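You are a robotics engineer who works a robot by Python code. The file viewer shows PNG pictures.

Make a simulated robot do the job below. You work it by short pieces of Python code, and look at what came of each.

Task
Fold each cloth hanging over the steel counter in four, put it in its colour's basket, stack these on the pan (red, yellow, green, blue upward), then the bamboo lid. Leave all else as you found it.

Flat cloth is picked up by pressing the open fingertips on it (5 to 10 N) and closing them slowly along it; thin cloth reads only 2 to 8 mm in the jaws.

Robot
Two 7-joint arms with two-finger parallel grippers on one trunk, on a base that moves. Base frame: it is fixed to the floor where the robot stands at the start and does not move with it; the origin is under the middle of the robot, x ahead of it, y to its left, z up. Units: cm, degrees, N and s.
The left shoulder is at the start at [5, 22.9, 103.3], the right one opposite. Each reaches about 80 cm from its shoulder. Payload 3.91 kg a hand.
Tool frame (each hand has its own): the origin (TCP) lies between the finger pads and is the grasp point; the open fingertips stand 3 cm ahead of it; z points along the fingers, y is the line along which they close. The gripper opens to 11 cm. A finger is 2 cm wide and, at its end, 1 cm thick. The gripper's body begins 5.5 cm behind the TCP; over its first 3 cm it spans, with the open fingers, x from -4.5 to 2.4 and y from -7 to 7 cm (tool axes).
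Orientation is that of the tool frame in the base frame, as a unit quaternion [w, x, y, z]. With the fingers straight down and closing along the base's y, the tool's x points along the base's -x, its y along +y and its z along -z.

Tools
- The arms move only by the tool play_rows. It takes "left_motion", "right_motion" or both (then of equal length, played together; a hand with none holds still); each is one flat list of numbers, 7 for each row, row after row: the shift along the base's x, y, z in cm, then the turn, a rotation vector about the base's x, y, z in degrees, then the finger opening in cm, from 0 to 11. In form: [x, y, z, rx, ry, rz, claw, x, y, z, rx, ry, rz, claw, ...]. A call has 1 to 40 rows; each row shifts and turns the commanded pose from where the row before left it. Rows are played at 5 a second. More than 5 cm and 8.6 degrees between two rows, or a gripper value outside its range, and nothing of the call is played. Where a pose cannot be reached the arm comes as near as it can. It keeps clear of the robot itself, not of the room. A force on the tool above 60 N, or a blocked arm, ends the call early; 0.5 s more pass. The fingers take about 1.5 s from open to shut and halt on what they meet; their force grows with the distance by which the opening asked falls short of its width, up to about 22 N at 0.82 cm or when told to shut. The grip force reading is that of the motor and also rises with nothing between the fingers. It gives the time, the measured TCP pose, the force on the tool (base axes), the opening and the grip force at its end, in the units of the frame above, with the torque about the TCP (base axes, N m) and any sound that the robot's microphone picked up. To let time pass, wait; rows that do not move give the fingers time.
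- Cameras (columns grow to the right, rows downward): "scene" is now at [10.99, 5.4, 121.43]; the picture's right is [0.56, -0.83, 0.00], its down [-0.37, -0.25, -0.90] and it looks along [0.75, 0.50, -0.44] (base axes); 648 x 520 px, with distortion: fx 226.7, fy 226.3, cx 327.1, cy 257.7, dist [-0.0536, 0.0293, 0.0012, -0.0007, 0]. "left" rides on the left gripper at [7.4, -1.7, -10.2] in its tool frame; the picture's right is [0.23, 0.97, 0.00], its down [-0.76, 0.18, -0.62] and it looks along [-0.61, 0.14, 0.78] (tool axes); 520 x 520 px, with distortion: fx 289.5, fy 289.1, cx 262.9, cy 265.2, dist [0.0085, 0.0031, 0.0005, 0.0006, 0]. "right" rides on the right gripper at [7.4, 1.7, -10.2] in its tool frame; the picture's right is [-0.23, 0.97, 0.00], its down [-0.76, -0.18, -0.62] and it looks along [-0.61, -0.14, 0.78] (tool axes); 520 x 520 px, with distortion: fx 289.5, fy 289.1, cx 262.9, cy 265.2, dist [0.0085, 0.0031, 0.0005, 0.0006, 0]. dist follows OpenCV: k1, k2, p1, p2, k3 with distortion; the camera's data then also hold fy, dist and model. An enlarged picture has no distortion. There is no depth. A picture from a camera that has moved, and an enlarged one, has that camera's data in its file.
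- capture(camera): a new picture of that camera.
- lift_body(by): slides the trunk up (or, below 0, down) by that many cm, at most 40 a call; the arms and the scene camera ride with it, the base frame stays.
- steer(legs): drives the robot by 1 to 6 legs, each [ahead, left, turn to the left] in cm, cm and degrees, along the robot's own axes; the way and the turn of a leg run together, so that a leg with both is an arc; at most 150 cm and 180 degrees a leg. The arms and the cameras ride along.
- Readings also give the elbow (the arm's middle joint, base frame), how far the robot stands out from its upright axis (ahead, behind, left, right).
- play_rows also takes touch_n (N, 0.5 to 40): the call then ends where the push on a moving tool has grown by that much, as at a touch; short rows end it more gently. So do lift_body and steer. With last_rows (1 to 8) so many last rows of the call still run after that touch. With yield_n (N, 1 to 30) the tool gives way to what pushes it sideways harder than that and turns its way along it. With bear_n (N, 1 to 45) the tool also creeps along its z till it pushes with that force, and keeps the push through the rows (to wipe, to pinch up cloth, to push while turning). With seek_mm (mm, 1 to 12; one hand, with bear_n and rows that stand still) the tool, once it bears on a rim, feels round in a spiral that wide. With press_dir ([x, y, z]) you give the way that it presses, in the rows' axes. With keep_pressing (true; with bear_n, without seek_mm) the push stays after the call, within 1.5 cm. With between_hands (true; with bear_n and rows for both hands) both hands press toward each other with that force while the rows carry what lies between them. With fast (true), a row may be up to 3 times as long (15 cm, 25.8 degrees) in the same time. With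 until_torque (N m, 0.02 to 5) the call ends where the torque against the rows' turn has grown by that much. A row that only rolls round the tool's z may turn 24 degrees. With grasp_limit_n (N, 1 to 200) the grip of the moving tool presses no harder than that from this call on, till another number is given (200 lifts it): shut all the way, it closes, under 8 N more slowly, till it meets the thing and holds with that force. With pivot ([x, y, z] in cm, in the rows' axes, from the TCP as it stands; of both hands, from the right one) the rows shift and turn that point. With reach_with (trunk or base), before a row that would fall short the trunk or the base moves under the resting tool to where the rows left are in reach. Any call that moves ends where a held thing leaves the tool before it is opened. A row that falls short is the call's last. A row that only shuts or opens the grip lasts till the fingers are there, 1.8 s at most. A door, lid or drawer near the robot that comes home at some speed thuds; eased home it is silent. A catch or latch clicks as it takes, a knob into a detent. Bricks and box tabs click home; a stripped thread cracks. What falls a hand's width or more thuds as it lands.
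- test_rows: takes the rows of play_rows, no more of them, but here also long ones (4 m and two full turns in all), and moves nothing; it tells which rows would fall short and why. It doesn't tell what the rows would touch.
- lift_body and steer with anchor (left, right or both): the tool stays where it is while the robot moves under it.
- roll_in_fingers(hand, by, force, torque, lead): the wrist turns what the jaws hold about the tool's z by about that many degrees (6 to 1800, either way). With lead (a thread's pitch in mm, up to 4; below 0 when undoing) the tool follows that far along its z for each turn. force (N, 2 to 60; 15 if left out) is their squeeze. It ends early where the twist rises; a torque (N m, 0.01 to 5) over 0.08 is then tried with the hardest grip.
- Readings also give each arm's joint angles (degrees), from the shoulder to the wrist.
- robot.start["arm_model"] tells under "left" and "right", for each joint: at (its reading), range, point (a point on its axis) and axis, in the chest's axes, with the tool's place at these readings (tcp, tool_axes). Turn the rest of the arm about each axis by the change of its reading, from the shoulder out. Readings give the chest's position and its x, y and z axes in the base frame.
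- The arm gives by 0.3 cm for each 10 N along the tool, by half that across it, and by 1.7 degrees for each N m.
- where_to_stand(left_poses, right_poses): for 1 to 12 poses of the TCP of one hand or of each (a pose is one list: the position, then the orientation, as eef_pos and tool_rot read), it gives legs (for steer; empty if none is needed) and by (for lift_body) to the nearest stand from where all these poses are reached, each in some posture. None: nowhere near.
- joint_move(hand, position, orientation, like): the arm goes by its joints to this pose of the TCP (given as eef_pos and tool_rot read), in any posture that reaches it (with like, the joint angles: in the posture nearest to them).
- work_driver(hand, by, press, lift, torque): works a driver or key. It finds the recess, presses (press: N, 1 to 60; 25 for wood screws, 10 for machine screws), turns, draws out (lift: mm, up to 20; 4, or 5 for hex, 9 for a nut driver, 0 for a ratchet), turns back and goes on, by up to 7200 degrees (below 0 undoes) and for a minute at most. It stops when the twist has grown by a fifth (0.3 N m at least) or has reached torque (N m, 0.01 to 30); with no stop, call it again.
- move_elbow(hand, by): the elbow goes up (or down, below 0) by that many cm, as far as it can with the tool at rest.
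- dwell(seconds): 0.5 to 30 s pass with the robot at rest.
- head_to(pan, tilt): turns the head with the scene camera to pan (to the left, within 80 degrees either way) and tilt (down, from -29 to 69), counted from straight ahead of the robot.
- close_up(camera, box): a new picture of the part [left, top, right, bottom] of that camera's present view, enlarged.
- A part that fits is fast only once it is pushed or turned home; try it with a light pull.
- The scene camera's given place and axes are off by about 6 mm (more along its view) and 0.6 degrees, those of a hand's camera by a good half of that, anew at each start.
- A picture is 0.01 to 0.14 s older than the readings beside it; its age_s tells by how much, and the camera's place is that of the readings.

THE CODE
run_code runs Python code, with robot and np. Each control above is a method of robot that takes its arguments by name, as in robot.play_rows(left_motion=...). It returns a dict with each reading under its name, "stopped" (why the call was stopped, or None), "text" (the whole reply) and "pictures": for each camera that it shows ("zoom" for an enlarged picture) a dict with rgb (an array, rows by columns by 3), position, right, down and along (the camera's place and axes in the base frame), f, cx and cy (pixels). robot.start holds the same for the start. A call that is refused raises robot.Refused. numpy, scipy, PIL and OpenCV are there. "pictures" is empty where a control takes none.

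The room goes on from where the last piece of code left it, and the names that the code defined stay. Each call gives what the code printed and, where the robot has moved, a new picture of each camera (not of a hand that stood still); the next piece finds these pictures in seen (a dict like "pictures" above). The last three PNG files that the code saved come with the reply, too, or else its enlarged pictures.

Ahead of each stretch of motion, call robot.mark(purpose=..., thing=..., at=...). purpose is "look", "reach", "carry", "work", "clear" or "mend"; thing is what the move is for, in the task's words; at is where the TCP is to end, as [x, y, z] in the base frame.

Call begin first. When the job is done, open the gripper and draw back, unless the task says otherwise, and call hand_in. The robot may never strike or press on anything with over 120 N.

Request:
begin()

```text
The code runs in /workdir/runs/start0.
t: 0.0
left_eef_pos: [39.83, 42.54, 102.88]
left_tool_rot: [-0.003, 0.0, 1.0, -0.002]
left_contact_force: [0.0, 0.0, 0.0]
left_wrist_torque: [0.0, 0.0, 0.0]
left_gripper_width: 11.0
left_finger_force: 0.0
left_joint angles: [-16.4, 118.2, 28.0, 94.9, 118.2, -96.5, 17.4]
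left_elbow: [11.1, 49.81, 117.71]
right_eef_pos: [41.72, 0.7, 105.73]
right_tool_rot: [0.002, 0.001, 1.0, 0.005]
right_contact_force: [0.0, 0.0, 0.0]
right_wrist_torque: [0.0, 0.0, 0.0]
right_gripper_width: 11.0
right_finger_force: 0.1
right_joint angles: [121.9, 11.6, -92.2, 82.5, -59.4, 97.5, -107.3]
right_elbow: [31.19, -27.19, 119.5]
trunk travel left (down, up): [-25.3, 25.0]
robot x, y, heading: [0.07, -0.08, -0.1]
stands out: [46.0, 30.0, 57.0, 33.0]
chest position: [-0.01, -0.01, 103.32]
chest axes: [[1.0, 0.0, 0.0], [0.0, 1.0, 0.0], [0.0, 0.0, 1.0]]
head pan, tilt: [33.8, 26.3]
at 0 s; pictures: scene, right, left
```

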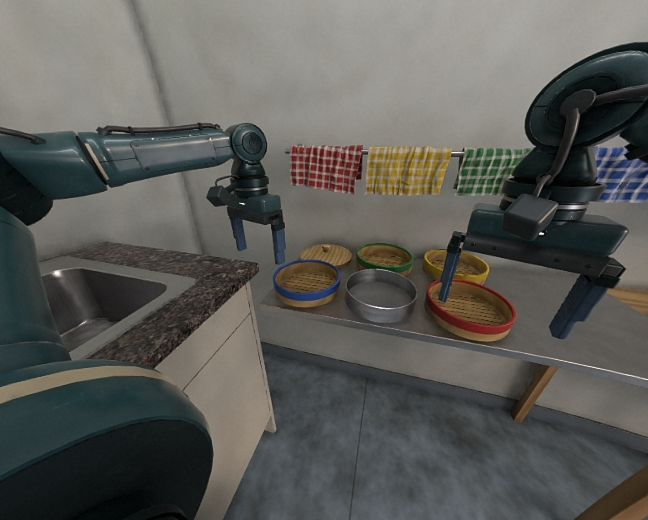

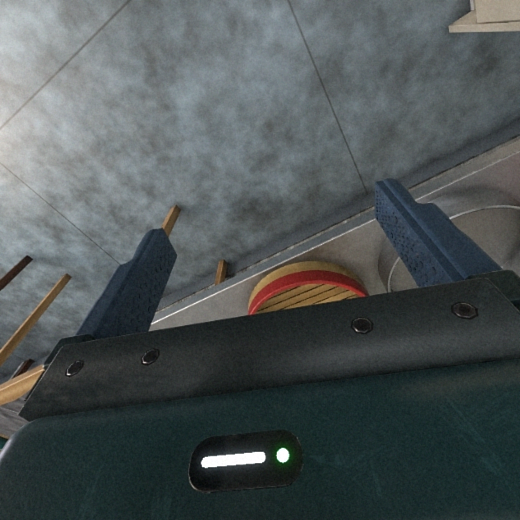

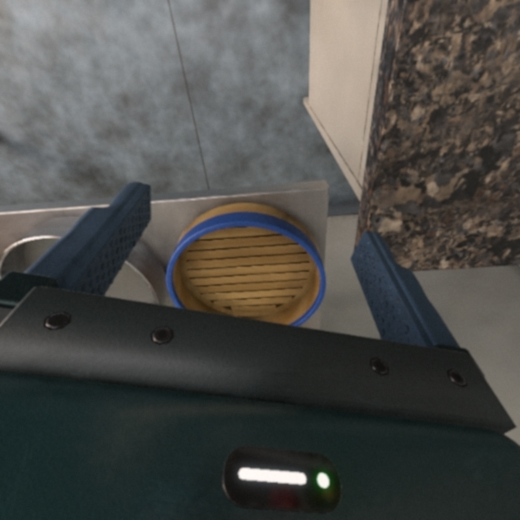

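```python
import json
print({k:(v if k not in('pictures','text') else None) for k,v in robot.start.items()})
for c,p in robot.start['pictures'].items():
    print(c,{k:v for k,v in p.items() if k!='rgb'})
from PIL import Image
r=robot.close_up(camera='scene',box=[260,120,560,360])
Image.fromarray(r['pictures']['zoom']['rgb']).save('a.png')
print(r['text'])
print({k:v for k,v in r['pictures']['zoom'].items() if k!='rgb'}, r['pictures']['zoom']['rgb'].shape)
r=robot.close_up(camera='scene',box=[448,120,648,400])
Image.fromarray(r['pictures']['zoom']['rgb']).save('b.png')
```

```text
{'stopped': None, 'text': None, 't': 0.0, 'left_eef_pos': [39.83, 42.54, 102.88], 'left_tool_rot': [-0.003, 0.0, 1.0, -0.002], 'left_contact_force': [0.0, 0.0, 0.0], 'left_wrist_torque': [0.0, 0.0, 0.0], 'left_gripper_width': 11.0, 'left_finger_force': 0.0, 'left_joint angles': [-16.4, 118.2, 28.0, 94.9, 118.2, -96.5, 17.4], 'left_elbow': [11.1, 49.81, 117.71], 'right_eef_pos': [41.72, 0.7, 105.73], 'right_tool_rot': [0.002, 0.001, 1.0, 0.005], 'right_contact_force': [0.0, 0.0, 0.0], 'right_wrist_torque': [0.0, 0.0, 0.0], 'right_gripper_width': 11.0, 'right_finger_force': 0.1, 'right_joint angles': [121.9, 11.6, -92.2, 82.5, -59.4, 97.5, -107.3], 'right_elbow': [31.19, -27.19, 119.5], 'trunk travel left (down, up)': [-25.3, 25.0], 'robot x, y, heading': [0.07, -0.08, -0.1], 'stands out': [46.0, 30.0, 57.0, 33.0], 'chest position': [-0.01, -0.01, 103.32], 'chest axes': [[1.0, 0.0, 0.0], [0.0, 1.0, 0.0], [0.0, 0.0, 1.0]], 'head pan, tilt': [33.8, 26.3], 'pictures': None, 'arm_model': {'left': {'at': [-16.36, 118.21, 28.04, 94.89, 118.18, -96.53, 17.4], 'range': [[-66.0, 170.0], [-23.0, 147.0], [-147.0, 147.0], [2.0, 144.0], [-164.0, 164.0], [-115.0, 115.0], [-172.0, 172.0]], 'point': [[5.0, 16.46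, 0.0], [5.0, 22.9, 0.0], [6.24, 31.1, 4.22], [11.06, 49.77, 14.36], [20.59, 48.64, 16.34], [39.95, 42.59, 18.57], [39.92, 42.57, 13.07]], 'axis': [[0.0, -1.0, 0.0], [0.9595, 0.0, -0.2817], [-0.1332, -0.8812, -0.4536], [0.2319, 0.4173, -0.8787], [-0.9487, 0.2966, -0.1095], [-0.2989, -0.9543, 0.0054], [0.0056, 0.0039, 1.0]], 'slides': [False, False, False, False, False, False, False], 'tcp': [39.84, 42.52, -0.43], 'tool_axes': [[-1.0, 0.0, 0.0056], [0.0, 1.0, -0.0039], [-0.0056, -0.0039, -1.0]]}, 'right': {'at': [121.94, 11.6, -92.21, 82.54, -59.37, 97.48, -107.32], 'range': [[-66.0, 170.0], [-23.0, 147.0], [-147.0, 147.0], [2.0, 144.0], [-164.0, 164.0], [-115.0, 115.0], [-172.0, 172.0]], 'point': [[5.0, -16.46, 0.0], [5.0, -22.9, 0.0], [12.73, -24.77, 4.82], [31.15, -27.17, 16.21], [35.6, -18.76, 18.57], [41.67, 0.51, 21.43], [41.68, 0.56, 15.93]], 'axis': [[0.0, -1.0, 0.0], [0.5291, 0.0, -0.8486], [0.8313, -0.201, 0.5183], [-0.5221, 0.0378, 0.8521], [0.2972, 0.9445, 0.1402], [-0.9539, 0.3001, 0.0001], [0.0029, 0.0097, -0.9999]], 'slides': [False, False, False, False, False, False, False], 'tcp': [41.72, 0.69, 2.43], 'tool_axes': [[-1.0, 0.0025, -0.0029], [0.0025, 0.9999, 0.0097], [0.0029, 0.0097, -0.9999]]}}}
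scene {'position': array([ 10.99,   5.4 , 121.43]), 'right': array([ 0.5566, -0.8308,  0.    ]), 'down': array([-0.3675, -0.2462, -0.8968]), 'along': array([ 0.7451,  0.4992, -0.4424]), 'f': 226.7, 'cx': 327.1, 'cy': 257.7, 'fy': 226.3, 'dist': array([-0.0536,  0.0293,  0.0012, -0.0007,  0.    ]), 'model': 'radial', 'age_s': 0.028}
right {'position': array([ 34.41,   2.27, 115.87]), 'right': array([0.2288, 0.9734, 0.0109]), 'down': array([ 0.7593, -0.1854,  0.6237]), 'along': array([ 0.6091, -0.1344, -0.7815]), 'f': 289.5, 'cx': 262.9, 'cy': 265.2, 'fy': 289.1, 'dist': array([0.0085, 0.0031, 0.0005, 0.0006, 0.    ]), 'model': 'radial', 'age_s': 0.034}
left {'position': array([ 32.5 ,  40.72, 113.02]), 'right': array([-0.2281,  0.9736, -0.0017]), 'down': array([0.7648, 0.1803, 0.6185]), 'along': array([ 0.6026,  0.1397, -0.7857]), 'f': 289.5, 'cx': 262.9, 'cy': 265.2, 'fy': 289.1, 'dist': array([0.0085, 0.0031, 0.0005, 0.0006, 0.    ]), 'model': 'radial', 'age_s': 0.04}
2.11 times; it has an f, cx and cy of its own
{'position': array([ 10.99,   5.4 , 121.43]), 'right': array([ 0.5566, -0.8308,  0.    ]), 'down': array([-0.3675, -0.2462, -0.8968]), 'along': array([ 0.7451,  0.4992, -0.4424]), 'f': 477.9, 'cx': 144.0, 'cy': 298.7, 'age_s': 0.028} (520, 648, 3)
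at 0 s; pictures: a.png, b.png
```

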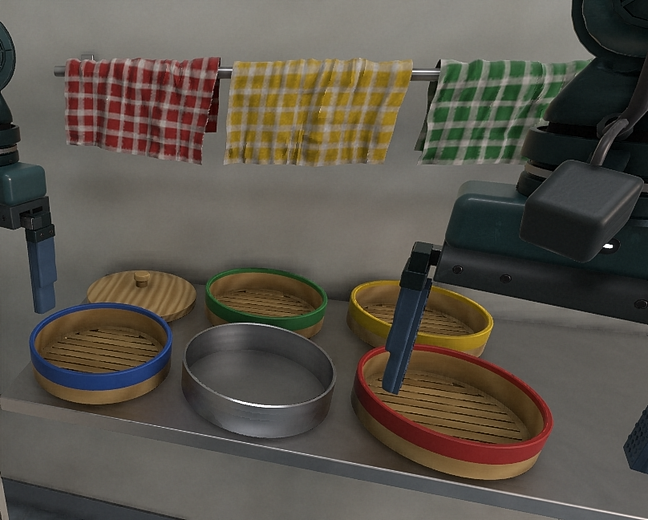

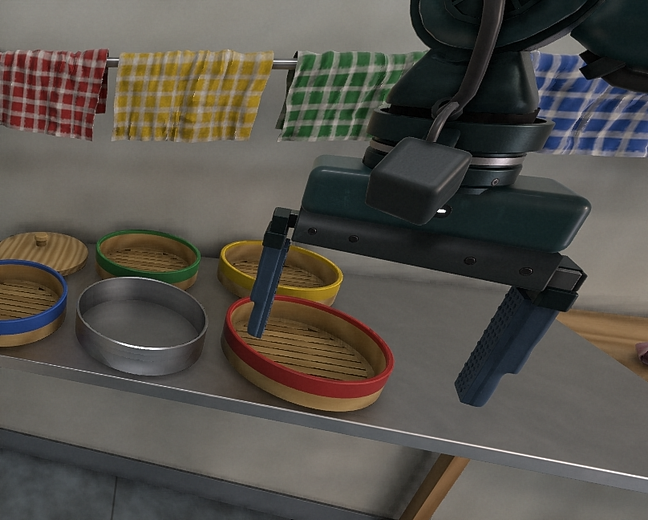

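```python
import cv2, numpy as np
from scipy.spatial.transform import Rotation as Rot
np.set_printoptions(precision=2,suppress=True,linewidth=150)
def ray(p,u,v):
    fy=p.get('fy',p['f'])
    if p.get('dist') is not None:
        K=np.array([[p['f'],0,p['cx']],[0,fy,p['cy']],[0,0,1.]])
        x,y=cv2.undistortPointsIter(np.array([[[u,v]]],float),K,np.array(p['dist'],float),None,None,(3,50,1e-9))[0,0]
    else:
        x,y=(u-p['cx'])/p['f'],(v-p['cy'])/fy
    d=x*np.array(p['right'])+y*np.array(p['down'])+np.array(p['along'])
    return np.array(p['position'],float),d/np.linalg.norm(d)
def onz(p,u,v,z):
    o,d=ray(p,u,v); return o+d*(z-o[2])/d[2]
def onplane(p,u,v,p0,n):
    o,d=ray(p,u,v); return o+d*(np.dot(np.array(p0)-o,n)/np.dot(d,n))
def tri(*obs):
    A=np.zeros((3,3));b=np.zeros(3);rs=[]
    for p,u,v in obs:
        o,d=ray(p,u,v);M=np.eye(3)-np.outer(d,d);A+=M;b+=M@o;rs.append((o,M))
    x=np.linalg.solve(A,b)
    return x,[round(float(np.linalg.norm(M@(x-o))),2) for o,M in rs]
def proj(p,X):
    X=np.atleast_2d(np.array(X,float))-np.array(p['position'])
    c=np.stack([X@np.array(p['right']),X@np.array(p['down']),X@np.array(p['along'])],1)
    x,y=c[:,0]/c[:,2],c[:,1]/c[:,2]
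    if p.get('dist') is not None:
        k1,k2,p1,p2,k3=p['dist'];r2=x*x+y*y;s=1+k1*r2+k2*r2*r2+k3*r2**3
        x,y=x*s+2*p1*x*y+p2*(r2+2*x*x),y*s+p1*(r2+2*y*y)+2*p2*x*y
    return np.stack([p['f']*x+p['cx'],p.get('fy',p['f'])*y+p['cy']],1)
def zoom(cam,box,name=None):
    p=robot.close_up(camera=cam,box=[int(b) for b in box])['pictures']['zoom']
    if name: Image.fromarray(p['rgb']).save(name)
    return p
S0=robot.start['pictures']
z1=zoom('left',[150,160,370,336],'a.png')
z2=zoom('scene',[250,235,370,331],'b.png')
z3=zoom('right',[210,170,450,362],'c.png')
```

```text
at 0 s; pictures: a.png, b.png, c.png
```

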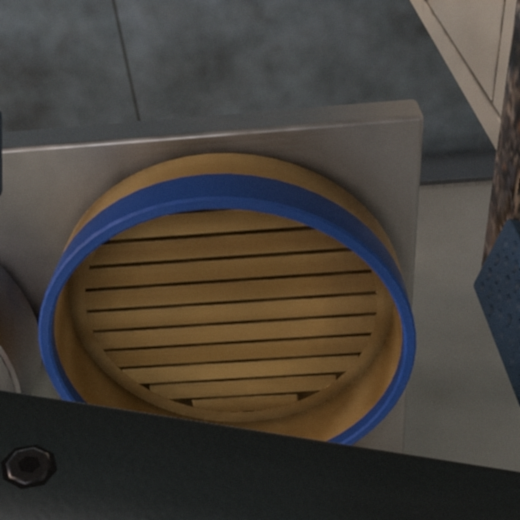

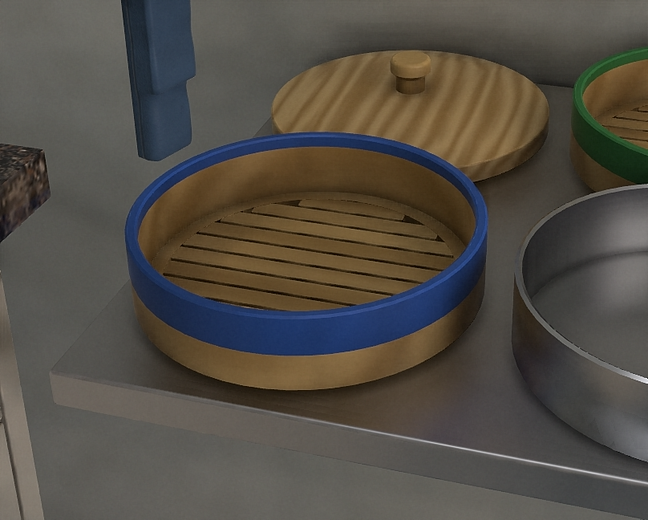

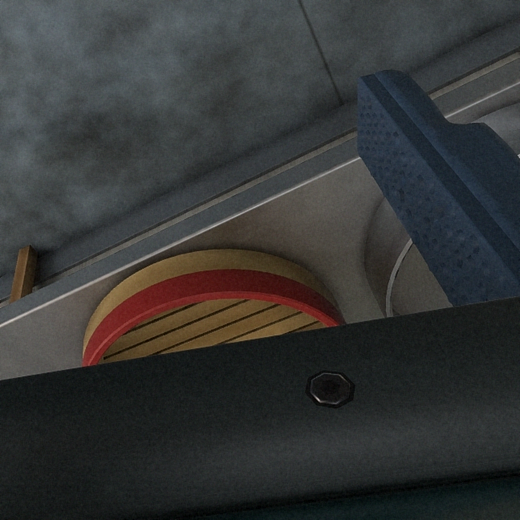

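```python
c,e=tri((z1,423,117),(z2,50,372));print(c,e)
c2,e=tri((z1,418,100),(z2,53,403));print(c2,e)
H=c[2]
print('edge left cam',onz(z1,0,149,H),onz(z1,423,117,H),onz(z1,402,440,H))
print('edge scene',onz(z2,50,372,H),onz(z2,648,484,H),onz(S0['scene'],647,380,H), onz(S0['scene'],500,351,H))
print('edge right',onz(z3,0,328,H),onz(z3,357,157,H))
print('back', onz(z2,545,85,H),onz(S0['scene'],608,292,H),onz(S0['scene'],647,316,H))
def fitcircle(P):
    P=np.array(P)[:,:2];A=np.c_[2*P,np.ones(len(P))];s=np.linalg.lstsq(A,(P**2).sum(1),rcond=None)[0]
    r=np.sqrt(s[2]+s[0]**2+s[1]**2);return s[:2],r,np.std(np.linalg.norm(P-s[:2],axis=1))
for h in range(0,10,1):
    print(h,fitcircle([onz(z2,u,v,H+h) for u,v in [(125,235),(310,131),(488,220),(300,318),(190,160),(430,158),(180,298),(430,292)]]),
      fitcircle([onz(z1,u,v,H+h) for u,v in [(40,335),(230,195),(415,340),(100,235),(370,250),(60,392),(360,440)]]))
```

```text
[44.36 51.67 79.95] [0.16, 0.16]
[44.3  51.77 77.81] [0.16, 0.16]
edge left cam [51.23 30.69 79.95] [44.51 51.6  79.95] [68.22 59.17 79.95]
edge scene [44.21 51.72 79.95] [54.39 21.05 79.95] [ 70.93 -29.92  79.95] [62.84 -7.46 79.95]
edge right [ 67.16 -14.45  79.95] [57.94 13.3  79.95]
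back [92.6  47.33 79.95] [110.58 -36.29  79.95] [ 99.7  -39.55  79.95]
0 (array([65.32, 50.6 ]), np.float64(12.019954484687643), np.float64(0.2510819357225699)) (array([63.26, 45.34]), np.float64(12.18004171446083), np.float64(0.09554491700494432))
1 (array([64.01, 49.51]), np.float64(11.730199238455969), np.float64(0.24502930813546958)) (array([62.33, 45.2 ]), np.float64(11.811765660926264), np.float64(0.09265601844492408))
2 (array([62.7 , 48.42]), np.float64(11.440443992224429), np.float64(0.2389766805483672)) (array([61.4 , 45.06]), np.float64(11.443489607391992), np.float64(0.08976711988491091))
3 (array([61.39, 47.33]), np.float64(11.150688745992852), np.float64(0.23292405296126872)) (array([60.47, 44.92]), np.float64(11.075213553857333), np.float64(0.08687822132488886))
4 (array([60.08, 46.24]), np.float64(10.860933499761359), np.float64(0.22687142537417113)) (array([59.54, 44.78]), np.float64(10.706937500323075), np.float64(0.08398932276487367))
5 (array([58.77, 45.15]), np.float64(10.571178253529654), np.float64(0.22081879778706484)) (array([58.61, 44.64]), np.float64(10.338661446788109), np.float64(0.08110042420485775))
6 (array([57.46, 44.06]), np.float64(10.281423007297999), np.float64(0.2147661701999601)) (array([57.68, 44.5 ]), np.float64(9.970385393253974), np.float64(0.07821152564483863))
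7 (array([56.15, 42.97]), np.float64(9.991667761066259), np.float64(0.20871354261285358)) (array([56.75, 44.36]), np.float64(9.602109339719616), np.float64(0.07532262708482322))
8 (array([54.84, 41.88]), np.float64(9.701912514834815), np.float64(0.2026609150257501)) (array([55.82, 44.22]), np.float64(9.233833286184975), np.float64(0.0724337285248051))
9 (array([53.53, 40.79]), np.float64(9.412157268603089), np.float64(0.19660828743863987)) (array([54.89, 44.08]), np.float64(8.865557232650472), np.float64(0.06954482996478738))
at 0 s; pictures: none, as the robot has not moved
```

```python
zA=zoom('scene',[335,230,425,302],'a.png')
zB=zoom('scene',[415,240,525,345],'b.png')
zC=zoom('scene',[280,130,470,210],'c.png')
robot.mark(purpose='look',thing='steel counter',at=[41.7,0.7,105.7])
r=robot.head_to(pan=-20,tilt=32)
print(r['text'])
```

```text
t: 1.6
left_eef_pos: [39.83, 42.54, 102.88]
left_tool_rot: [-0.003, 0.0, 1.0, -0.002]
left_contact_force: [0.1, 0.1, 0.0]
left_wrist_torque: [-0.01, 0.02, 0.0]
left_gripper_width: 11.0
left_finger_force: 0.1
left_joint angles: [-16.4, 118.2, 28.0, 94.9, 118.2, -96.5, 17.4]
left_elbow: [11.1, 49.81, 117.71]
right_eef_pos: [41.72, 0.7, 105.73]
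right_tool_rot: [0.002, 0.001, 1.0, 0.005]
right_contact_force: [0.0, 0.0, -0.2]
right_wrist_torque: [0.0, 0.01, 0.0]
right_gripper_width: 11.0
right_finger_force: 0.0
right_joint angles: [121.9, 11.6, -92.2, 82.5, -59.4, 97.5, -107.3]
right_elbow: [31.19, -27.19, 119.5]
trunk travel left (down, up): [-25.3, 25.0]
robot x, y, heading: [0.07, -0.08, -0.1]
stands out: [46.0, 30.0, 57.0, 33.0]
chest position: [-0.01, -0.01, 103.32]
chest axes: [[1.0, 0.0, 0.0], [0.0, 1.0, 0.0], [0.0, 0.0, 1.0]]
head pan, tilt: [-19.9, 31.9]
at 2 s; pictures: scene, a.png, b.png, c.png
```

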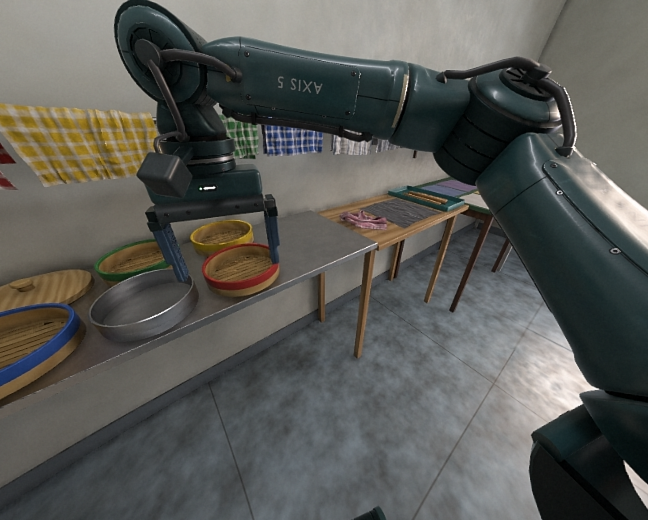

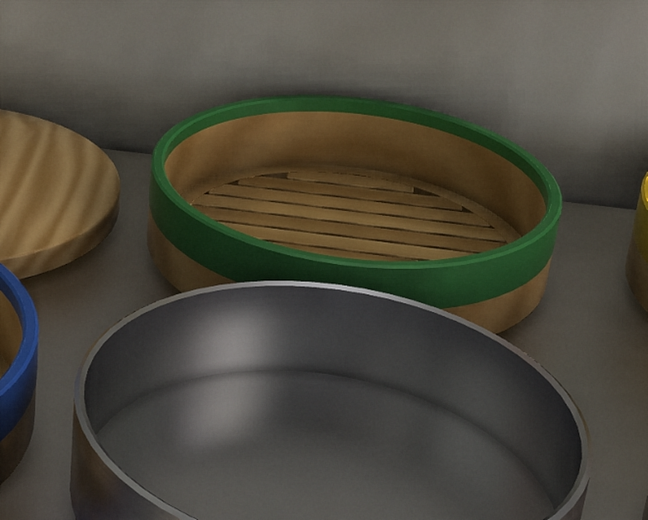

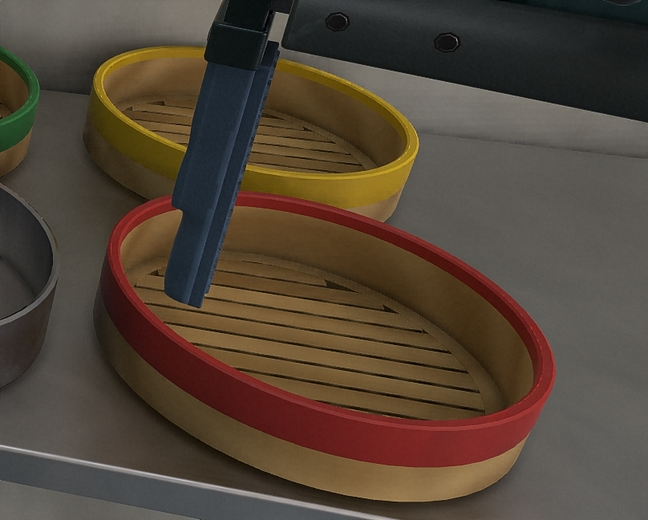

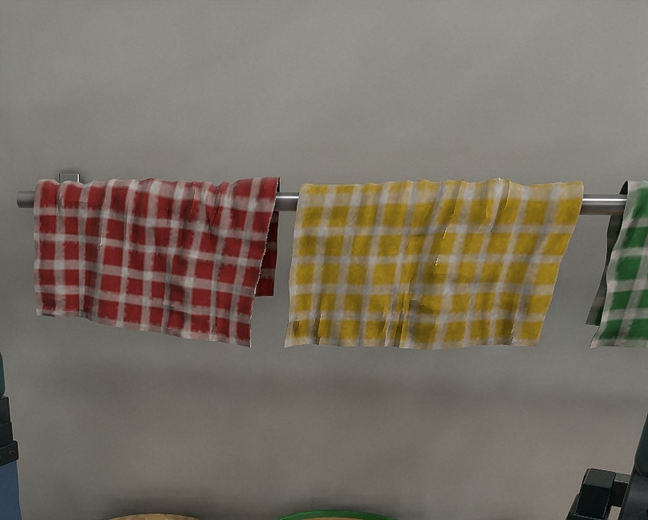

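```python
S1=seen['scene']
print({k:v for k,v in S1.items() if k!='rgb'})
zD=zoom('scene',[200,90,420,266],'a.png')
zE=zoom('scene',[250,180,450,340],'b.png')
H=80.
C0=np.array([44.3,51.7]);th=np.radians(18.1);Vv=np.array([np.cos(th),np.sin(th)]);Uv=np.array([np.sin(th),-np.cos(th)])
def cf(P):
    P=np.array(P);d=P[...,:2]-C0
    return np.stack([d@Uv,d@Vv,P[...,2] if P.shape[-1]>2 else 0*d[...,0]],-1)
print('right front corner',cf(onz(S1,378,244,H)),'back',cf(onz(S1,311,210,H)), cf(onz(S1,0,407,H)), cf(onz(z2,545,85,H)))
for nm,p,pts,h in [('green',zA,[(151,165),(320,95),(562,205),(400,268),(220,112),(480,135),(200,225),(510,255)],5.8),
 ('red',zB,[(106,260),(240,192),(555,375),(400,425),(420,235),(180,355),(520,415)],5.8),
 ('yellow',zB,[(92,80),(170,47),(419,145),(300,177),(340,80),(150,137)],5.8),
 ('blue',z2,[(125,235),(310,131),(488,220),(300,318),(190,160),(430,158),(180,298),(430,292)],5.8),
 ('pan',zA,[(74,395),(290,280),(590,450),(130,320),(480,330),(140,492),(570,510)],5.8)]:
    c,r,e=fitcircle([onz(p,u,v,H+h) for u,v in pts]);print(nm,c,cf(c),r,e)
```

```text
{'position': array([ 11.82,  -3.22, 120.49]), 'right': array([-0.34, -0.94,  0.  ]), 'down': array([-0.5 ,  0.18, -0.85]), 'along': array([ 0.8 , -0.29, -0.53]), 'f': 226.7, 'cx': 327.1, 'cy': 257.7, 'fy': 226.3, 'dist': array([-0.05,  0.03,  0.  , -0.  ,  0.  ]), 'model': 'radial', 'age_s': 0.028}
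right front corner [103.22  -0.8   80.  ] back [104.21  44.91  80.  ] [12.57 -0.06 80.  ] [19.18 44.44 80.  ]
green [85.17 29.88] [33.43 32.07  0.  ] 10.193684838175757 0.31413014951307444
red [71.28  1.21] [56.38  9.96  0.  ] 10.396855716234038 0.24118733399392842
yellow [93.72  6.96] [57.88 33.07  0.  ] 10.194051308509607 0.10570378412401356
blue [57.65 44.22] [11.26 10.37  0.  ] 10.323979423233036 0.2156551209280219
pan [64.23 22.78] [33.68  9.96  0.  ] 9.912883141306088 0.15698034643561717
at 2 s; pictures: a.png, b.png
```

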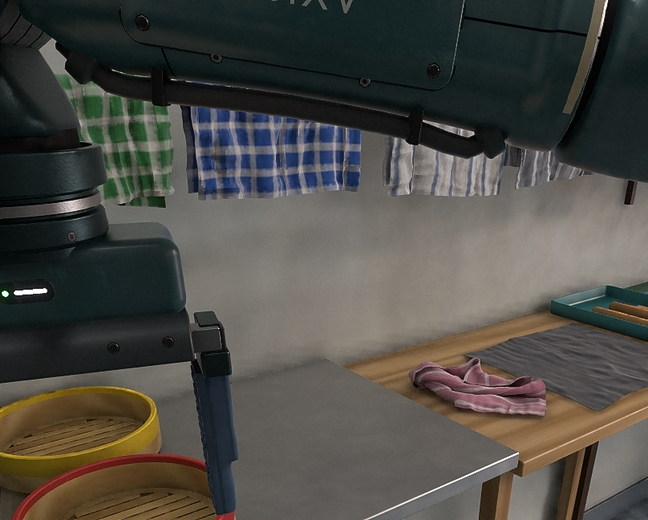

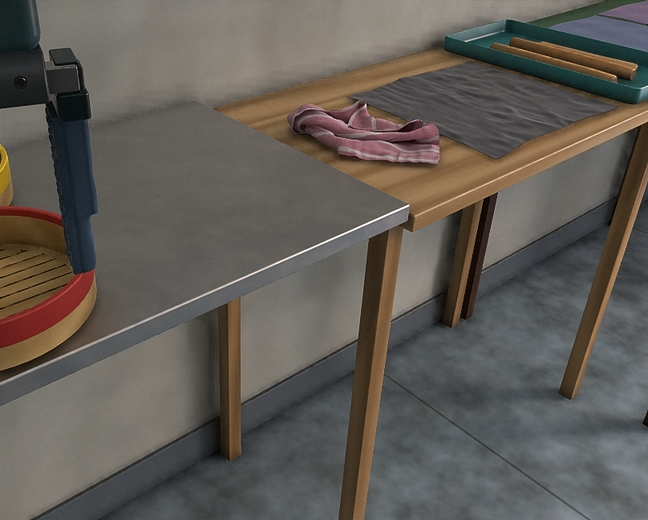

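```python
def bf(u,v,z):
    xy=C0+u*Uv+v*Vv;return np.array([xy[0],xy[1],z])
N=np.array([Vv[0],Vv[1],0])
for v in [25,30,35,40]:
    f=lambda p,a,b:cf(onplane(p,a,b,bf(0,v,0),N))[[0,2]]
    print('v',v,'rail',f(zC,17,199),f(zC,288,202),f(zC,605,205))
    print(' red',f(zC,35,181),f(zC,279,177),f(zC,38,315),f(zC,251,346))
    print(' yel',f(zC,299,185),f(zC,583,182),f(zC,285,346),f(zC,538,345))
    print(' green',f(zC,591,347),f(zD,166,207))
    print(' blue',f(zD,200,199),f(zD,360,191),' white',f(zD,399,196),f(zD,500,195))
print('cabinet',onz(S0['scene'],258,264,90),cf(onz(S0['scene'],276,431,0)), onz(S0['scene'],276,431,0))
```

```text
v 25 rail [ -0.04 120.37] [ 25.   120.24] [ 49.31 120.14]
 red [  1.89 121.86] [ 24.11 122.13] [  1.28 110.08] [ 22.5  108.16]
 yel [ 25.82 121.53] [ 47.42 121.73] [ 25.62 108.32] [ 46.74 109.47]
 green [ 50.78 109.51] [ 70.97 109.92]
 blue [ 74.95 110.39] [ 96.88 109.57]  white [103.41 108.48] [123.33 107.07]
v 30 rail [ -2.41 120.3 ] [ 24.39 120.15] [ 50.42 120.05]
 red [ -0.35 121.89] [ 23.44 122.18] [ -1.   109.28] [ 21.71 107.23]
 yel [ 25.27 121.53] [ 48.38 121.75] [ 25.06 107.4 ] [ 47.66 108.62]
 green [ 51.98 108.67] [ 72.95 109.2 ]
 blue [ 77.2  109.69] [100.64 108.82]  white [107.61 107.65] [128.9  106.15]
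v 35 rail [ -4.78 120.23] [ 23.78 120.07] [ 51.52 119.96]
 red [ -2.58 121.92] [ 22.76 122.23] [ -3.28 108.48] [ 20.93 106.3 ]
 yel [ 24.72 121.54] [ 49.35 121.77] [ 24.49 106.48] [ 48.59 107.78]
 green [ 53.19 107.83] [ 74.93 108.47]
 blue [ 79.46 109.  ] [104.39 108.07]  white [111.81 106.83] [134.46 105.23]
v 40 rail [ -7.15 120.15] [ 23.17 119.98] [ 52.62 119.87]
 red [ -4.82 121.96] [ 22.09 122.28] [ -5.56 107.68] [ 20.14 105.36]
 yel [ 24.17 121.55] [ 50.32 121.79] [ 23.93 105.55] [ 49.51 106.94]
 green [ 54.39 106.99] [ 76.9  107.75]
 blue [ 81.71 108.31] [108.15 107.32]  white [116.01 106.01] [140.03 104.31]
cabinet [48.95 55.61 90.  ] [-5.71  3.74  0.  ] [46.08 58.29  0.  ]
at 2 s; pictures: none, as the robot has not moved
```

```python
c,e=tri((S0['scene'],258.5,263),(S0['left'],357,273));print('cab corner',c,cf(c),e)
hc=c[2]
print(cf(onz(S0['scene'],90,358,hc)),cf(onz(S0['scene'],105,242,hc)),cf(onz(S0['left'],405,0,hc)))
for z in (10,20,30,40): print('base bit',z,onz(S1,378,507,z))
AM=robot.start['arm_model']
def fk(hand,q,full=False):
    m=AM[hand];R=np.eye(3);t=np.zeros(3);pts=[];ax=[]
    for i in range(7):
        p=np.array(m['point'][i]);a=np.array(m['axis'][i]);a=a/np.linalg.norm(a)
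        pts.append(R@p+t);ax.append(R@a)
        Ri=Rot.from_rotvec(a*np.radians(q[i]-m['at'][i])).as_matrix()
        t=R@(p-Ri@p)+t;R=R@Ri
    P=R@np.array(m['tcp'])+t;Q=R@np.array(m['tool_axes']).T
    return (P,Q,np.array(pts),np.array(ax)) if full else (P,Q)
for h in('left','right'):
    print(h,fk(h,AM[h]['at']), fk(h,[0,0,0,0,0,0,0],True))
```

```text
cab corner [47.78 53.63 91.47] [-0.76  3.91 91.47] [0.09, 0.09]
[ -9.31 -32.43  91.47] [-62.84   3.35  91.47] [ -1.04 -15.46  91.47]
base bit 10 [ 24.02 -25.87  10.  ]
base bit 20 [ 22.91 -23.82  20.  ]
base bit 30 [ 21.81 -21.77  30.  ]
base bit 40 [ 20.7  -19.72  40.  ]
left (array([39.84, 42.52, -0.43]), array([[-1.  ,  0.  , -0.01],
       [ 0.  ,  1.  , -0.  ],
       [ 0.01, -0.  , -1.  ]])) (array([  5.  ,  22.92, -80.  ]), array([[-1.,  0.,  0.],
       [ 0.,  1.,  0.],
       [-0.,  0., -1.]]), array([[  5.  ,  16.46,   0.  ],
       [  5.  ,  22.9 ,   0.  ],
       [  5.  ,  22.9 ,  -9.31],
       [  7.  ,  22.9 , -31.  ],
       [  5.01,  22.91, -40.59],
       [  5.  ,  22.91, -61.  ],
       [  5.01,  22.91, -66.5 ]]), array([[ 0., -1.,  0.],
       [ 1.,  0., -0.],
       [ 0., -0.,  1.],
       [-0., -1., -0.],
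       [-0., -0.,  1.],
       [-0., -1., -0.],
       [-0., -0.,  1.]]))
right (array([41.72,  0.69,  2.43]), array([[-1.  ,  0.  ,  0.  ],
       [ 0.  ,  1.  ,  0.01],
       [-0.  ,  0.01, -1.  ]])) (array([  5.01, -22.9 , -80.  ]), array([[-1., -0., -0.],
       [-0.,  1.,  0.],
       [-0.,  0., -1.]]), array([[  5.  , -16.46,   0.  ],
       [  5.  , -22.9 ,   0.  ],
       [  5.  , -22.9 ,  -9.3 ],
       [  7.01, -22.9 , -31.  ],
       [  5.  , -22.9 , -40.59],
       [  5.  , -22.89, -61.  ],
       [  5.01, -22.9 , -66.5 ]]), array([[ 0., -1.,  0.],
       [-1.,  0., -0.],
       [ 0.,  0., -1.],
       [ 0., -1., -0.],
       [ 0.,  0., -1.],
       [ 0., -1., -0.],
       [-0.,  0., -1.]]))
at 2 s; pictures: none, as the robot has not moved
```

```python
from scipy.optimize import least_squares
U3=np.array([Uv[0],Uv[1],0]);V3=np.array([Vv[0],Vv[1],0]);Z3=np.array([0,0,1.])
def frame(z,x):
    z=np.array(z,float);z/=np.linalg.norm(z);x=np.array(x,float);x=x-z*(x@z);x/=np.linalg.norm(x)
    return np.stack([x,np.cross(z,x),z],1)
def Rpitch(hand,a):
    a=np.radians(a);return frame(np.cos(a)*V3+np.sin(a)*Z3,-U3 if hand=='left' else U3)
def q2R(q): return Rot.from_quat([q[1],q[2],q[3],q[0]]).as_matrix()
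def R2q(R):
    q=Rot.from_matrix(R).as_quat();return [float(q[3]),float(q[0]),float(q[1]),float(q[2])]
def stand(u,v,z,dh=0):
    return bf(u,v,z),Rot.from_euler('z',th+np.radians(dh)).as_matrix()
def ik(hand,P,R,st,q0,w=0.02,mid=0.0):
    c,Rc=st;Pl=Rc.T@(P-c);Rl=Rc.T@R;rg=np.array(AM[hand]['range']);q0=np.clip(q0,rg[:,0]+1.01,rg[:,1]-1.01)
    m=rg.mean(1);hw=(rg[:,1]-rg[:,0])/2
    def f(q):
        p,Q=fk(hand,q);return np.r_[(p-Pl)*3,Rot.from_matrix(Q@Rl.T).as_rotvec()*100,w*(q-q0),mid*((q-m)/hw)**3]
    s=least_squares(f,q0,bounds=(rg[:,0]+1,rg[:,1]-1),max_nfev=40)
    p,Q,pts,_=fk(hand,s.x,True)
    return s.x,float(np.linalg.norm(p-Pl)),float(np.degrees(Rot.from_matrix(Q@Rl.T).magnitude())),cf(Rc@pts[3]+c)
def simpath(hand,q,st,poses,n=8):
    q=np.array(q,float);p,Q=fk(hand,q);P=st[1]@p+st[0];R=st[1]@Q
    for P1,R1 in poses:
        rv=Rot.from_matrix(R1@R.T).as_rotvec();worst=0
        for k in range(1,n+1):
            q,e,er,el=ik(hand,P+(P1-P)*k/n,Rot.from_rotvec(rv*k/n).as_matrix()@R,st,q,mid=0.6);worst=max(worst,e,er/3)
        print(hand,np.round(q),round(worst,2),'elbow',el);P,R=P1,R1
    return q
st=stand(30,-30,108)
for h,u in(('left',0),('right',20)):
    q=simpath(h,AM[h]['at'],st,[(bf(u+3,15,103),Rpitch(h,-30)),(bf(u,33,106),Rpitch(h,35)),(bf(u,15,120),Rpitch(h,-20)),(bf(20 if h=='left' else 41,8,110),Rpitch(h,-90)),(bf(20 if h=='left' else 41,22,95),Rpitch(h,-90)),(bf(20 if h=='left' else 41,8,83),Rpitch(h,-50))])
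```

```text
left [-22. 114.  27. 141.  43. -55.  -2.] 0.0 elbow [-20.79 -18.27 119.91]
left [-65. 146.  23.  93. -35. -89.  69.] 0.09 elbow [ -9.58  -0.53 117.37]
left [ 16. 140.   4. 129.  72. -27. -11.] 0.01 elbow [-12.52 -29.7  131.62]
left [-57. 146.  89. 104. 121. -99. -17.] 0.8 elbow [ -8.57  -2.51 122.62]
left [-65. 146.  68.  95. 110. -76. -34.] 5.07 elbow [ -8.7   -0.45 118.61]
left [-65. 146.  45. 141.  38. -67.  31.] 4.44 elbow [ -9.06  -0.39 117.91]
right [ 130.   -4. -113.  110. -116.   78. -150.] 0.0 elbow [ 49.11  -1.04 127.4 ]
right [ 114.  -22. -146.   72. -163.   90. -127.] 3.39 elbow [ 40.25   1.52 118.08]
right [ 141.   -3. -100.   96. -110.   83. -168.] 0.89 elbow [ 49.47  -5.42 131.87]
right [ 102.   28.  -63.  113.  -67.  114. -171.] 5.32 elbow [ 65.98   2.4  114.55]
right [ 108.   26. -105.  111.  -90.   79. -171.] 10.5 elbow [ 64.95   2.36 116.41]
right [ 114.   18. -139.  137. -143.   70. -134.] 7.78 elbow [ 61.01   2.97 118.81]
at 2 s; pictures: none, as the robot has not moved
```

```python
def wrap(a): return (a+180)%360-180
def allsol(hand,P,R,st,steps=36):
    # analytic: swivel sweep
    c,Rc=st;Pl=Rc.T@(P-c);Rl=Rc.T@R;s=1 if hand=='left' else -1
    S=np.array([5,22.9*s,0]);W=Pl-19*Rl[:,2];d=np.linalg.norm(W-S)
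    from scipy.optimize import brentq
    def wv(q4):
        q4=np.radians(q4);e=np.array([2,0,-31.]);f=Rot.from_rotvec([0,-q4,0]).apply([-2,0,-30.]);return e+f
    if d>np.linalg.norm(wv(8)) or d<np.linalg.norm(wv(144)): return []
    q4=brentq(lambda a:np.linalg.norm(wv(a))-d,8,144);w=wv(q4)
    R0=Rot.align_vectors([(W-S)/d],[w/d])[0];out=[];rg=np.array(AM[hand]['range'])
    for k in range(steps):
        Rs=Rot.from_rotvec((W-S)/d*2*np.pi*k/steps)*R0
        a,b,c3=Rs.as_euler('YXZ',degrees=True)
        for (A,B,C) in((a,b,c3),(wrap(a+180),wrap(180-b),wrap(c3+180))):
            q1,q2,q3=-A,s*B,s*C
            Rw=(Rs*Rot.from_rotvec([0,-np.radians(q4),0])).inv().as_matrix()@Rl@np.diag([-1,1,-1.])
            e,f,g=Rot.from_matrix(Rw).as_euler('ZYZ',degrees=True)
            for (E,F,G) in((e,f,g),(wrap(e+180),-f,wrap(g+180))):
                q=np.array([q1,q2,q3,q4,s*E,-F,s*G]);mg=np.minimum(q-rg[:,0],rg[:,1]-q).min()
                if mg>0: out.append((mg,q,cf(Rc@(S+Rs.apply([2,0,-31.]))+c)))
    return out
def show(hand,P,R,st,n=3):
    o=allsol(hand,P,R,st)
    for sg in(1,-1):
        oo=sorted([x for x in o if np.sign(x[1][5])==sg],key=lambda x:-x[0])
        print('  ',sg,len(oo),[(round(x[0]),np.round(x[1]).astype(int).tolist(),np.round(x[2]).astype(int).tolist()) for x in oo[:n]])
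for zc in(108,118):
  st=stand(30,-32,zc);print('Z',zc)
  for h,u in(('left',0),('right',20)):
    for nm,P,R in [('rail',bf(u,33,106),Rpitch(h,35)),('down',bf(u+20,22,95),Rpitch(h,-90)),('end',bf(u+20,8,83),Rpitch(h,-50))]:
        print(h,nm);show(h,P,R,st,2)
o=allsol('right',bf(20,33,106),Rpitch('right',35),st);print(fk('right',o[0][1])[0],st[1].T@(bf(20,33,106)-st[0]))
```

```text
Z 108
left rail
   1 19 [(40, [76, 52, -94, 88, 117, 61, -132], [-16, -7, 103]), (40, [31, 22, -11, 88, 64, 13, -132], [-4, -10, 84])]
   -1 19 [(56, [36, 34, -28, 88, -92, -27, 38], [-10, -10, 88]), (56, [41, 40, -38, 88, -86, -34, 38], [-12, -10, 91])]
left down
   1 9 [(32, [110, 19, -112, 74, -67, 82, 140], [-1, 1, 118]), (28, [104, 21, -102, 74, -75, 87, 141], [-2, 2, 115])]
   -1 9 [(33, [110, 19, -112, 74, 113, -82, -40], [-1, 1, 118]), (28, [104, 21, -102, 74, 105, -87, -39], [-2, 2, 115])]
left end
   1 10 [(11, [97, 30, -121, 133, -144, 81, -154], [-7, 1, 110]), (11, [105, 25, -129, 133, -142, 75, -146], [-4, 1, 114])]
   -1 18 [(11, [-2, -12, -25, 133, -25, -96, -80], [14, -26, 78]), (11, [2, -4, -29, 133, -20, -99, -72], [10, -24, 77])]
right rail
   1 12 [(13, [75, -10, -93, 51, 128, 74, -156], [45, 2, 100]), (13, [71, -10, -85, 51, 120, 70, -159], [45, 2, 98])]
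   -1 14 [(13, [75, -10, -93, 51, -52, -74, 24], [45, 2, 100]), (13, [71, -10, -85, 51, -60, -70, 21], [45, 2, 98])]
right down
   1 9 [(32, [110, 19, -112, 74, -67, 82, 140], [61, 1, 118]), (28, [104, 21, -102, 74, -75, 87, 141], [62, 2, 115])]
   -1 9 [(33, [110, 19, -112, 74, 113, -82, -40], [61, 1, 118]), (28, [104, 21, -102, 74, 105, -87, -39], [62, 2, 115])]
right end
   1 10 [(11, [105, 25, -129, 133, -142, 75, -146], [64, 1, 114]), (11, [97, 30, -121, 133, -144, 81, -154], [67, 1, 110])]
   -1 18 [(11, [-2, -12, -25, 133, -25, -96, -80], [46, -26, 78]), (11, [105, 25, -129, 133, 38, -75, 34], [64, 1, 114])]
Z 118
left rail
   1 21 [(52, [31, 31, -31, 76, 64, 37, -120], [-8, -12, 96]), (48, [28, 25, -21, 76, 52, 32, -115], [-6, -12, 94])]
   -1 20 [(63, [41, 40, -52, 76, -96, -49, 55], [-12, -10, 100]), (60, [48, 43, -65, 76, -88, -55, 54], [-13, -9, 103])]
left down
   1 11 [(30, [100, 19, -114, 75, -75, 73, 142], [-1, 3, 122]), (29, [94, 21, -104, 75, -83, 79, 143], [-2, 3, 120])]
   -1 11 [(36, [94, 21, -104, 75, 97, -79, -37], [-2, 3, 120]), (33, [100, 19, -114, 75, 105, -73, -38], [-1, 3, 122])]
left end
   1 9 [(7, [93, 17, -140, 122, -156, 72, -136], [-1, 3, 118]), (7, [-13, -10, -21, 122, 157, 73, 103], [13, -32, 88])]
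   -1 17 [(22, [-5, 6, -31, 122, -18, -80, -60], [5, -28, 87]), (22, [0, 13, -37, 122, -15, -82, -52], [1, -25, 88])]
right rail
   1 10 [(5, [64, -18, -94, 31, 116, 74, -142], [41, -1, 105]), (5, [61, -18, -86, 31, 107, 71, -143], [41, -2, 104])]
   -1 10 [(5, [64, -18, -94, 31, -64, -74, 38], [41, -1, 105]), (5, [61, -18, -86, 31, -73, -71, 37], [41, -2, 104])]
right down
   1 11 [(30, [100, 19, -114, 75, -75, 73, 142], [61, 3, 122]), (29, [94, 21, -104, 75, -83, 79, 143], [62, 3, 120])]
   -1 11 [(36, [94, 21, -104, 75, 97, -79, -37], [62, 3, 120]), (33, [100, 19, -114, 75, 105, -73, -38], [61, 3, 122])]
right end
   1 9 [(7, [93, 17, -140, 122, -156, 72, -136], [61, 3, 118]), (7, [-13, -10, -21, 122, 157, 73, 103], [47, -32, 88])]
   -1 17 [(22, [80, 28, -124, 122, 19, -78, 27], [66, 0, 112]), (22, [71, 32, -114, 122, 16, -81, 19], [68, -2, 108])]
[ 65.    10.01 -12.  ] [ 65.  10. -12.]
at 2 s; pictures: none, as the robot has not moved
```

```python
ST=dict(robot.start)
def upd(r,quiet=False):
    global ST
    for k,v in r.items():
        if k not in('pictures',): ST[k]=v
    if r.get('stopped'): print('STOPPED:',r['stopped'])
    return r
def pose(h): return np.array(ST[h+'_eef_pos'],float),q2R(ST[h+'_tool_rot'])
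def status():
    x,y,hd=ST['robot x, y, heading'];print('t',ST['t'],'robot',cf(np.array([x,y,ST['chest position'][2]])),'hd',round(hd-np.degrees(th),1))
    for h in('left','right'):
        P,R=pose(h);print(h,'tcp',cf(P),'tip',cf(P+3*R[:,2]),'w',ST[h+'_gripper_width'],'gf',ST[h+'_finger_force'],'F',ST[h+'_contact_force'],'q',ST[h+'_joint angles'],'el',cf(np.array(ST[h+'_elbow'])))
def leg_to(u,v,dh=0):
    x,y,hd=ST['robot x, y, heading'];t=bf(u,v,0)[:2]-[x,y];a=np.radians(hd)
    d=np.array([[np.cos(a),np.sin(a)],[-np.sin(a),np.cos(a)]])@t;turn=np.degrees(th)+dh-hd;w=np.radians(turn)
    if abs(w)>1e-3:
        M=np.array([[np.sin(w),-(1-np.cos(w))],[1-np.cos(w),np.sin(w)]])/w;d=np.linalg.solve(M,d)
    return [float(d[0]),float(d[1]),float(turn)]
L=lambda P:[round(float(x),2) for x in P]
robot.mark(purpose='reach',thing='red cloth',at=L(bf(0,33,106)))
upd(robot.lift_body(by=9))
print(leg_to(31,-28))
r=upd(robot.steer(legs=[leg_to(31,-28)]))
r=upd(robot.head_to(pan=14,tilt=24))
status();print(r['text'])
```

```text
[29.163400436694964, 9.223882418687282, 18.200000000000006]
t 7.1 robot [ 30.77 -26.88 112.33] hd 0.7
left tcp [-12.17  12.54 111.88] tip [-12.16  12.53 108.88] w 11.0 gf 0.0 F [0.2, 0.4, -0.1] q [-16.5, 118.1, 28.2, 94.9, 118.0, -96.6, 17.4] el [-19.2  -16.23 126.6 ]
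right tcp [ 29.65  14.84 114.72] tip [ 29.62  14.85 111.72] w 11.0 gf 0.0 F [0.1, -0.1, 0.2] q [121.8, 11.6, -92.1, 82.6, -59.5, 97.5, -107.3] el [ 57.67   4.52 128.48]
t: 7.1
left_eef_pos: [52.44, 67.16, 111.88]
left_tool_rot: [-0.002, -0.162, 0.987, -0.002]
left_contact_force: [0.2, 0.4, -0.1]
left_wrist_torque: [-0.06, 0.02, 0.0]
left_gripper_width: 11.0
left_finger_force: 0.0
left_joint angles: [-16.5, 118.1, 28.2, 94.9, 118.0, -96.6, 17.4]
left_elbow: [22.91, 64.91, 126.6]
right_eef_pos: [67.62, 28.13, 114.72]
right_tool_rot: [0.001, -0.161, 0.987, 0.005]
right_contact_force: [0.1, -0.1, 0.2]
right_wrist_torque: [0.02, 0.01, 0.0]
right_gripper_width: 11.0
right_finger_force: 0.0
right_joint angles: [121.8, 11.6, -92.1, 82.6, -59.5, 97.5, -107.3]
right_elbow: [66.51, -1.71, 128.48]
trunk travel left (down, up): [-34.3, 16.0]
robot x, y, heading: [28.31, 14.1, 18.8]
stands out: [46.0, 30.0, 57.0, 33.0]
chest position: [28.29, 14.14, 112.33]
chest axes: [[0.9475, 0.3198, 0.0], [-0.3198, 0.9475, 0.0], [0.0, 0.0, 1.0]]
head pan, tilt: [13.9, 24.0]
at 7 s; pictures: scene, right, left
```

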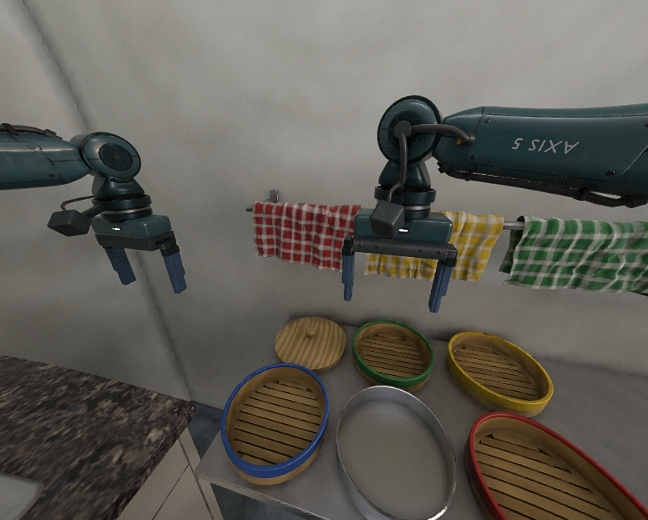

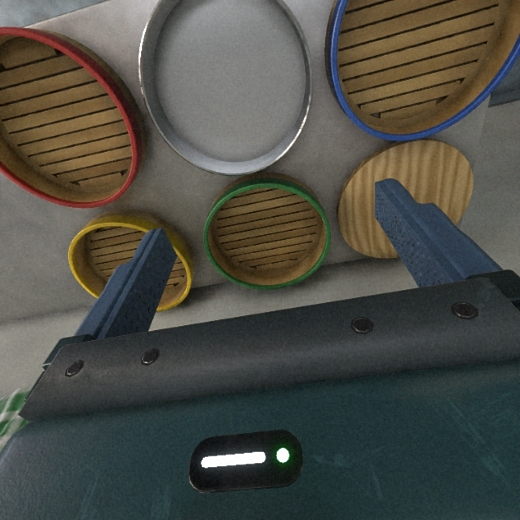

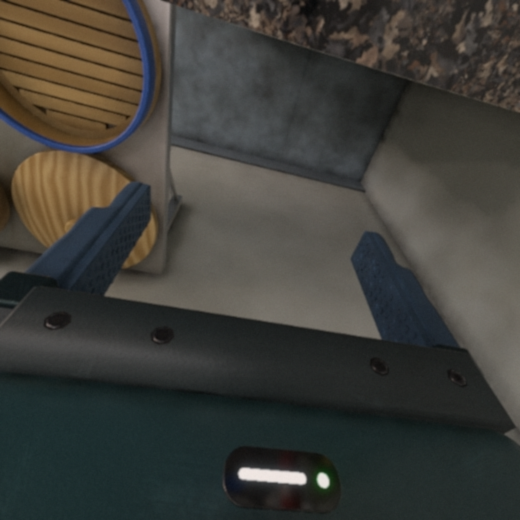

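```python
S2=dict(seen)
zF=zoom('scene',[240,180,370,284],'a.png')
zG=zoom('scene',[480,190,648,325],'b.png')
zH=zoom('scene',[265,300,455,452],'c.png')
```

```text
at 7 s; pictures: a.png, b.png, c.png
```

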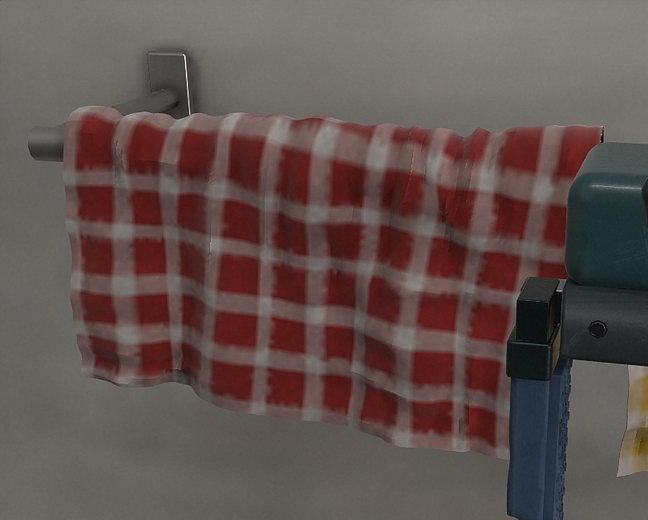

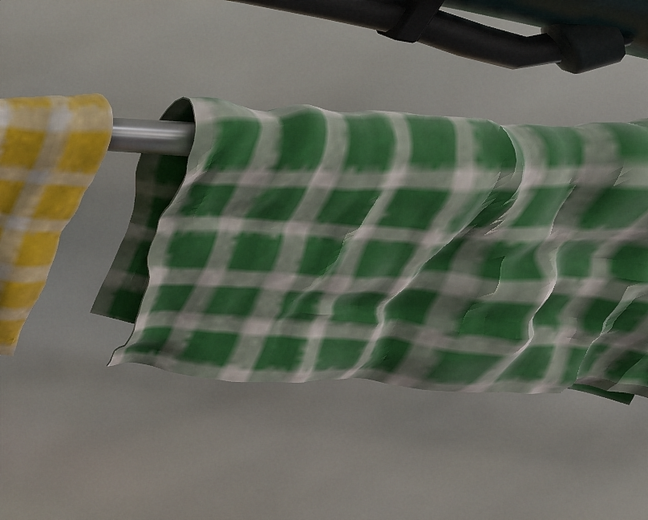

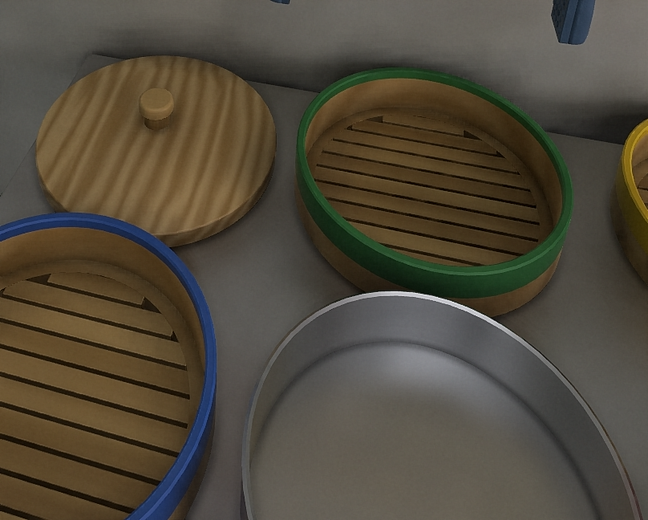

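```python
def T(name,*obs):
    x,e=tri(*obs);print(name,cf(x),e);return cf(x)
T('rail end',(zC,17,199),(zF,29,143))
T('red BL',(zC,38,315),(zF,83,377))
T('red TR',(zC,279,177),(zF,603,127))
T('yel BL',(zC,285,346),(zF,617,476))
T('yel BR',(zC,538,345),(zG,14,354))
T('green BL',(zC,591,347),(zG,108,365))
T('green back BL',(zC,586,323),(zG,91,313))
T('green top',(zC,627,181),(zG,188,98))
T('knob',(z2,411,59),(zH,157,99))
T('corner',(z2,50,372),(S2['scene'],195,471),(z1,423,117))
T('bracket',(zC,79,170),(zF,185,53))
print(cf(onz(zH,88,54,80)),cf(onz(zH,620,145,80)))
print('red BR', [cf(onplane(zC,251,346,bf(0,v,0),N)) for v in (32,34,36)], 'back',[cf(onplane(zC,273,295,bf(0,v,0),N)) for v in (36,38)])
```

```text
rail end [ -2.8   30.88 120.26] [0.03, 0.03]
red BL [ -0.68  29.36 109.37] [0.03, 0.03]
red TR [ 23.4   30.95 122.2 ] [0.1, 0.1]
yel BL [ 25.19  29.08 107.57] [0.03, 0.03]
yel BR [ 47.68  29.85 108.68] [0.05, 0.05]
green BL [ 51.94  29.87 108.68] [0.01, 0.01]
green back BL [ 51.65  32.3  110.36] [0.0, 0.0]
green top [ 51.96  31.38 121.86] [0.04, 0.04]
knob [11.1  33.02 86.09] [0.11, 0.11]
corner [ 0.18 -0.12 80.05] [0.16, 0.19, 0.22]
bracket [ -0.35  42.31 122.98] [0.13, 0.13]
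[-0.24 44.11 80.  ] [50.87 44.25 80.  ]
red BR [array([ 21.4 ,  32.  , 106.86]), array([ 21.08,  34.  , 106.48]), array([ 20.77,  36.  , 106.11])] back [array([ 22.77,  36.  , 111.36]), array([ 22.51,  38.  , 111.12])]
at 7 s; pictures: none, as the robot has not moved
```

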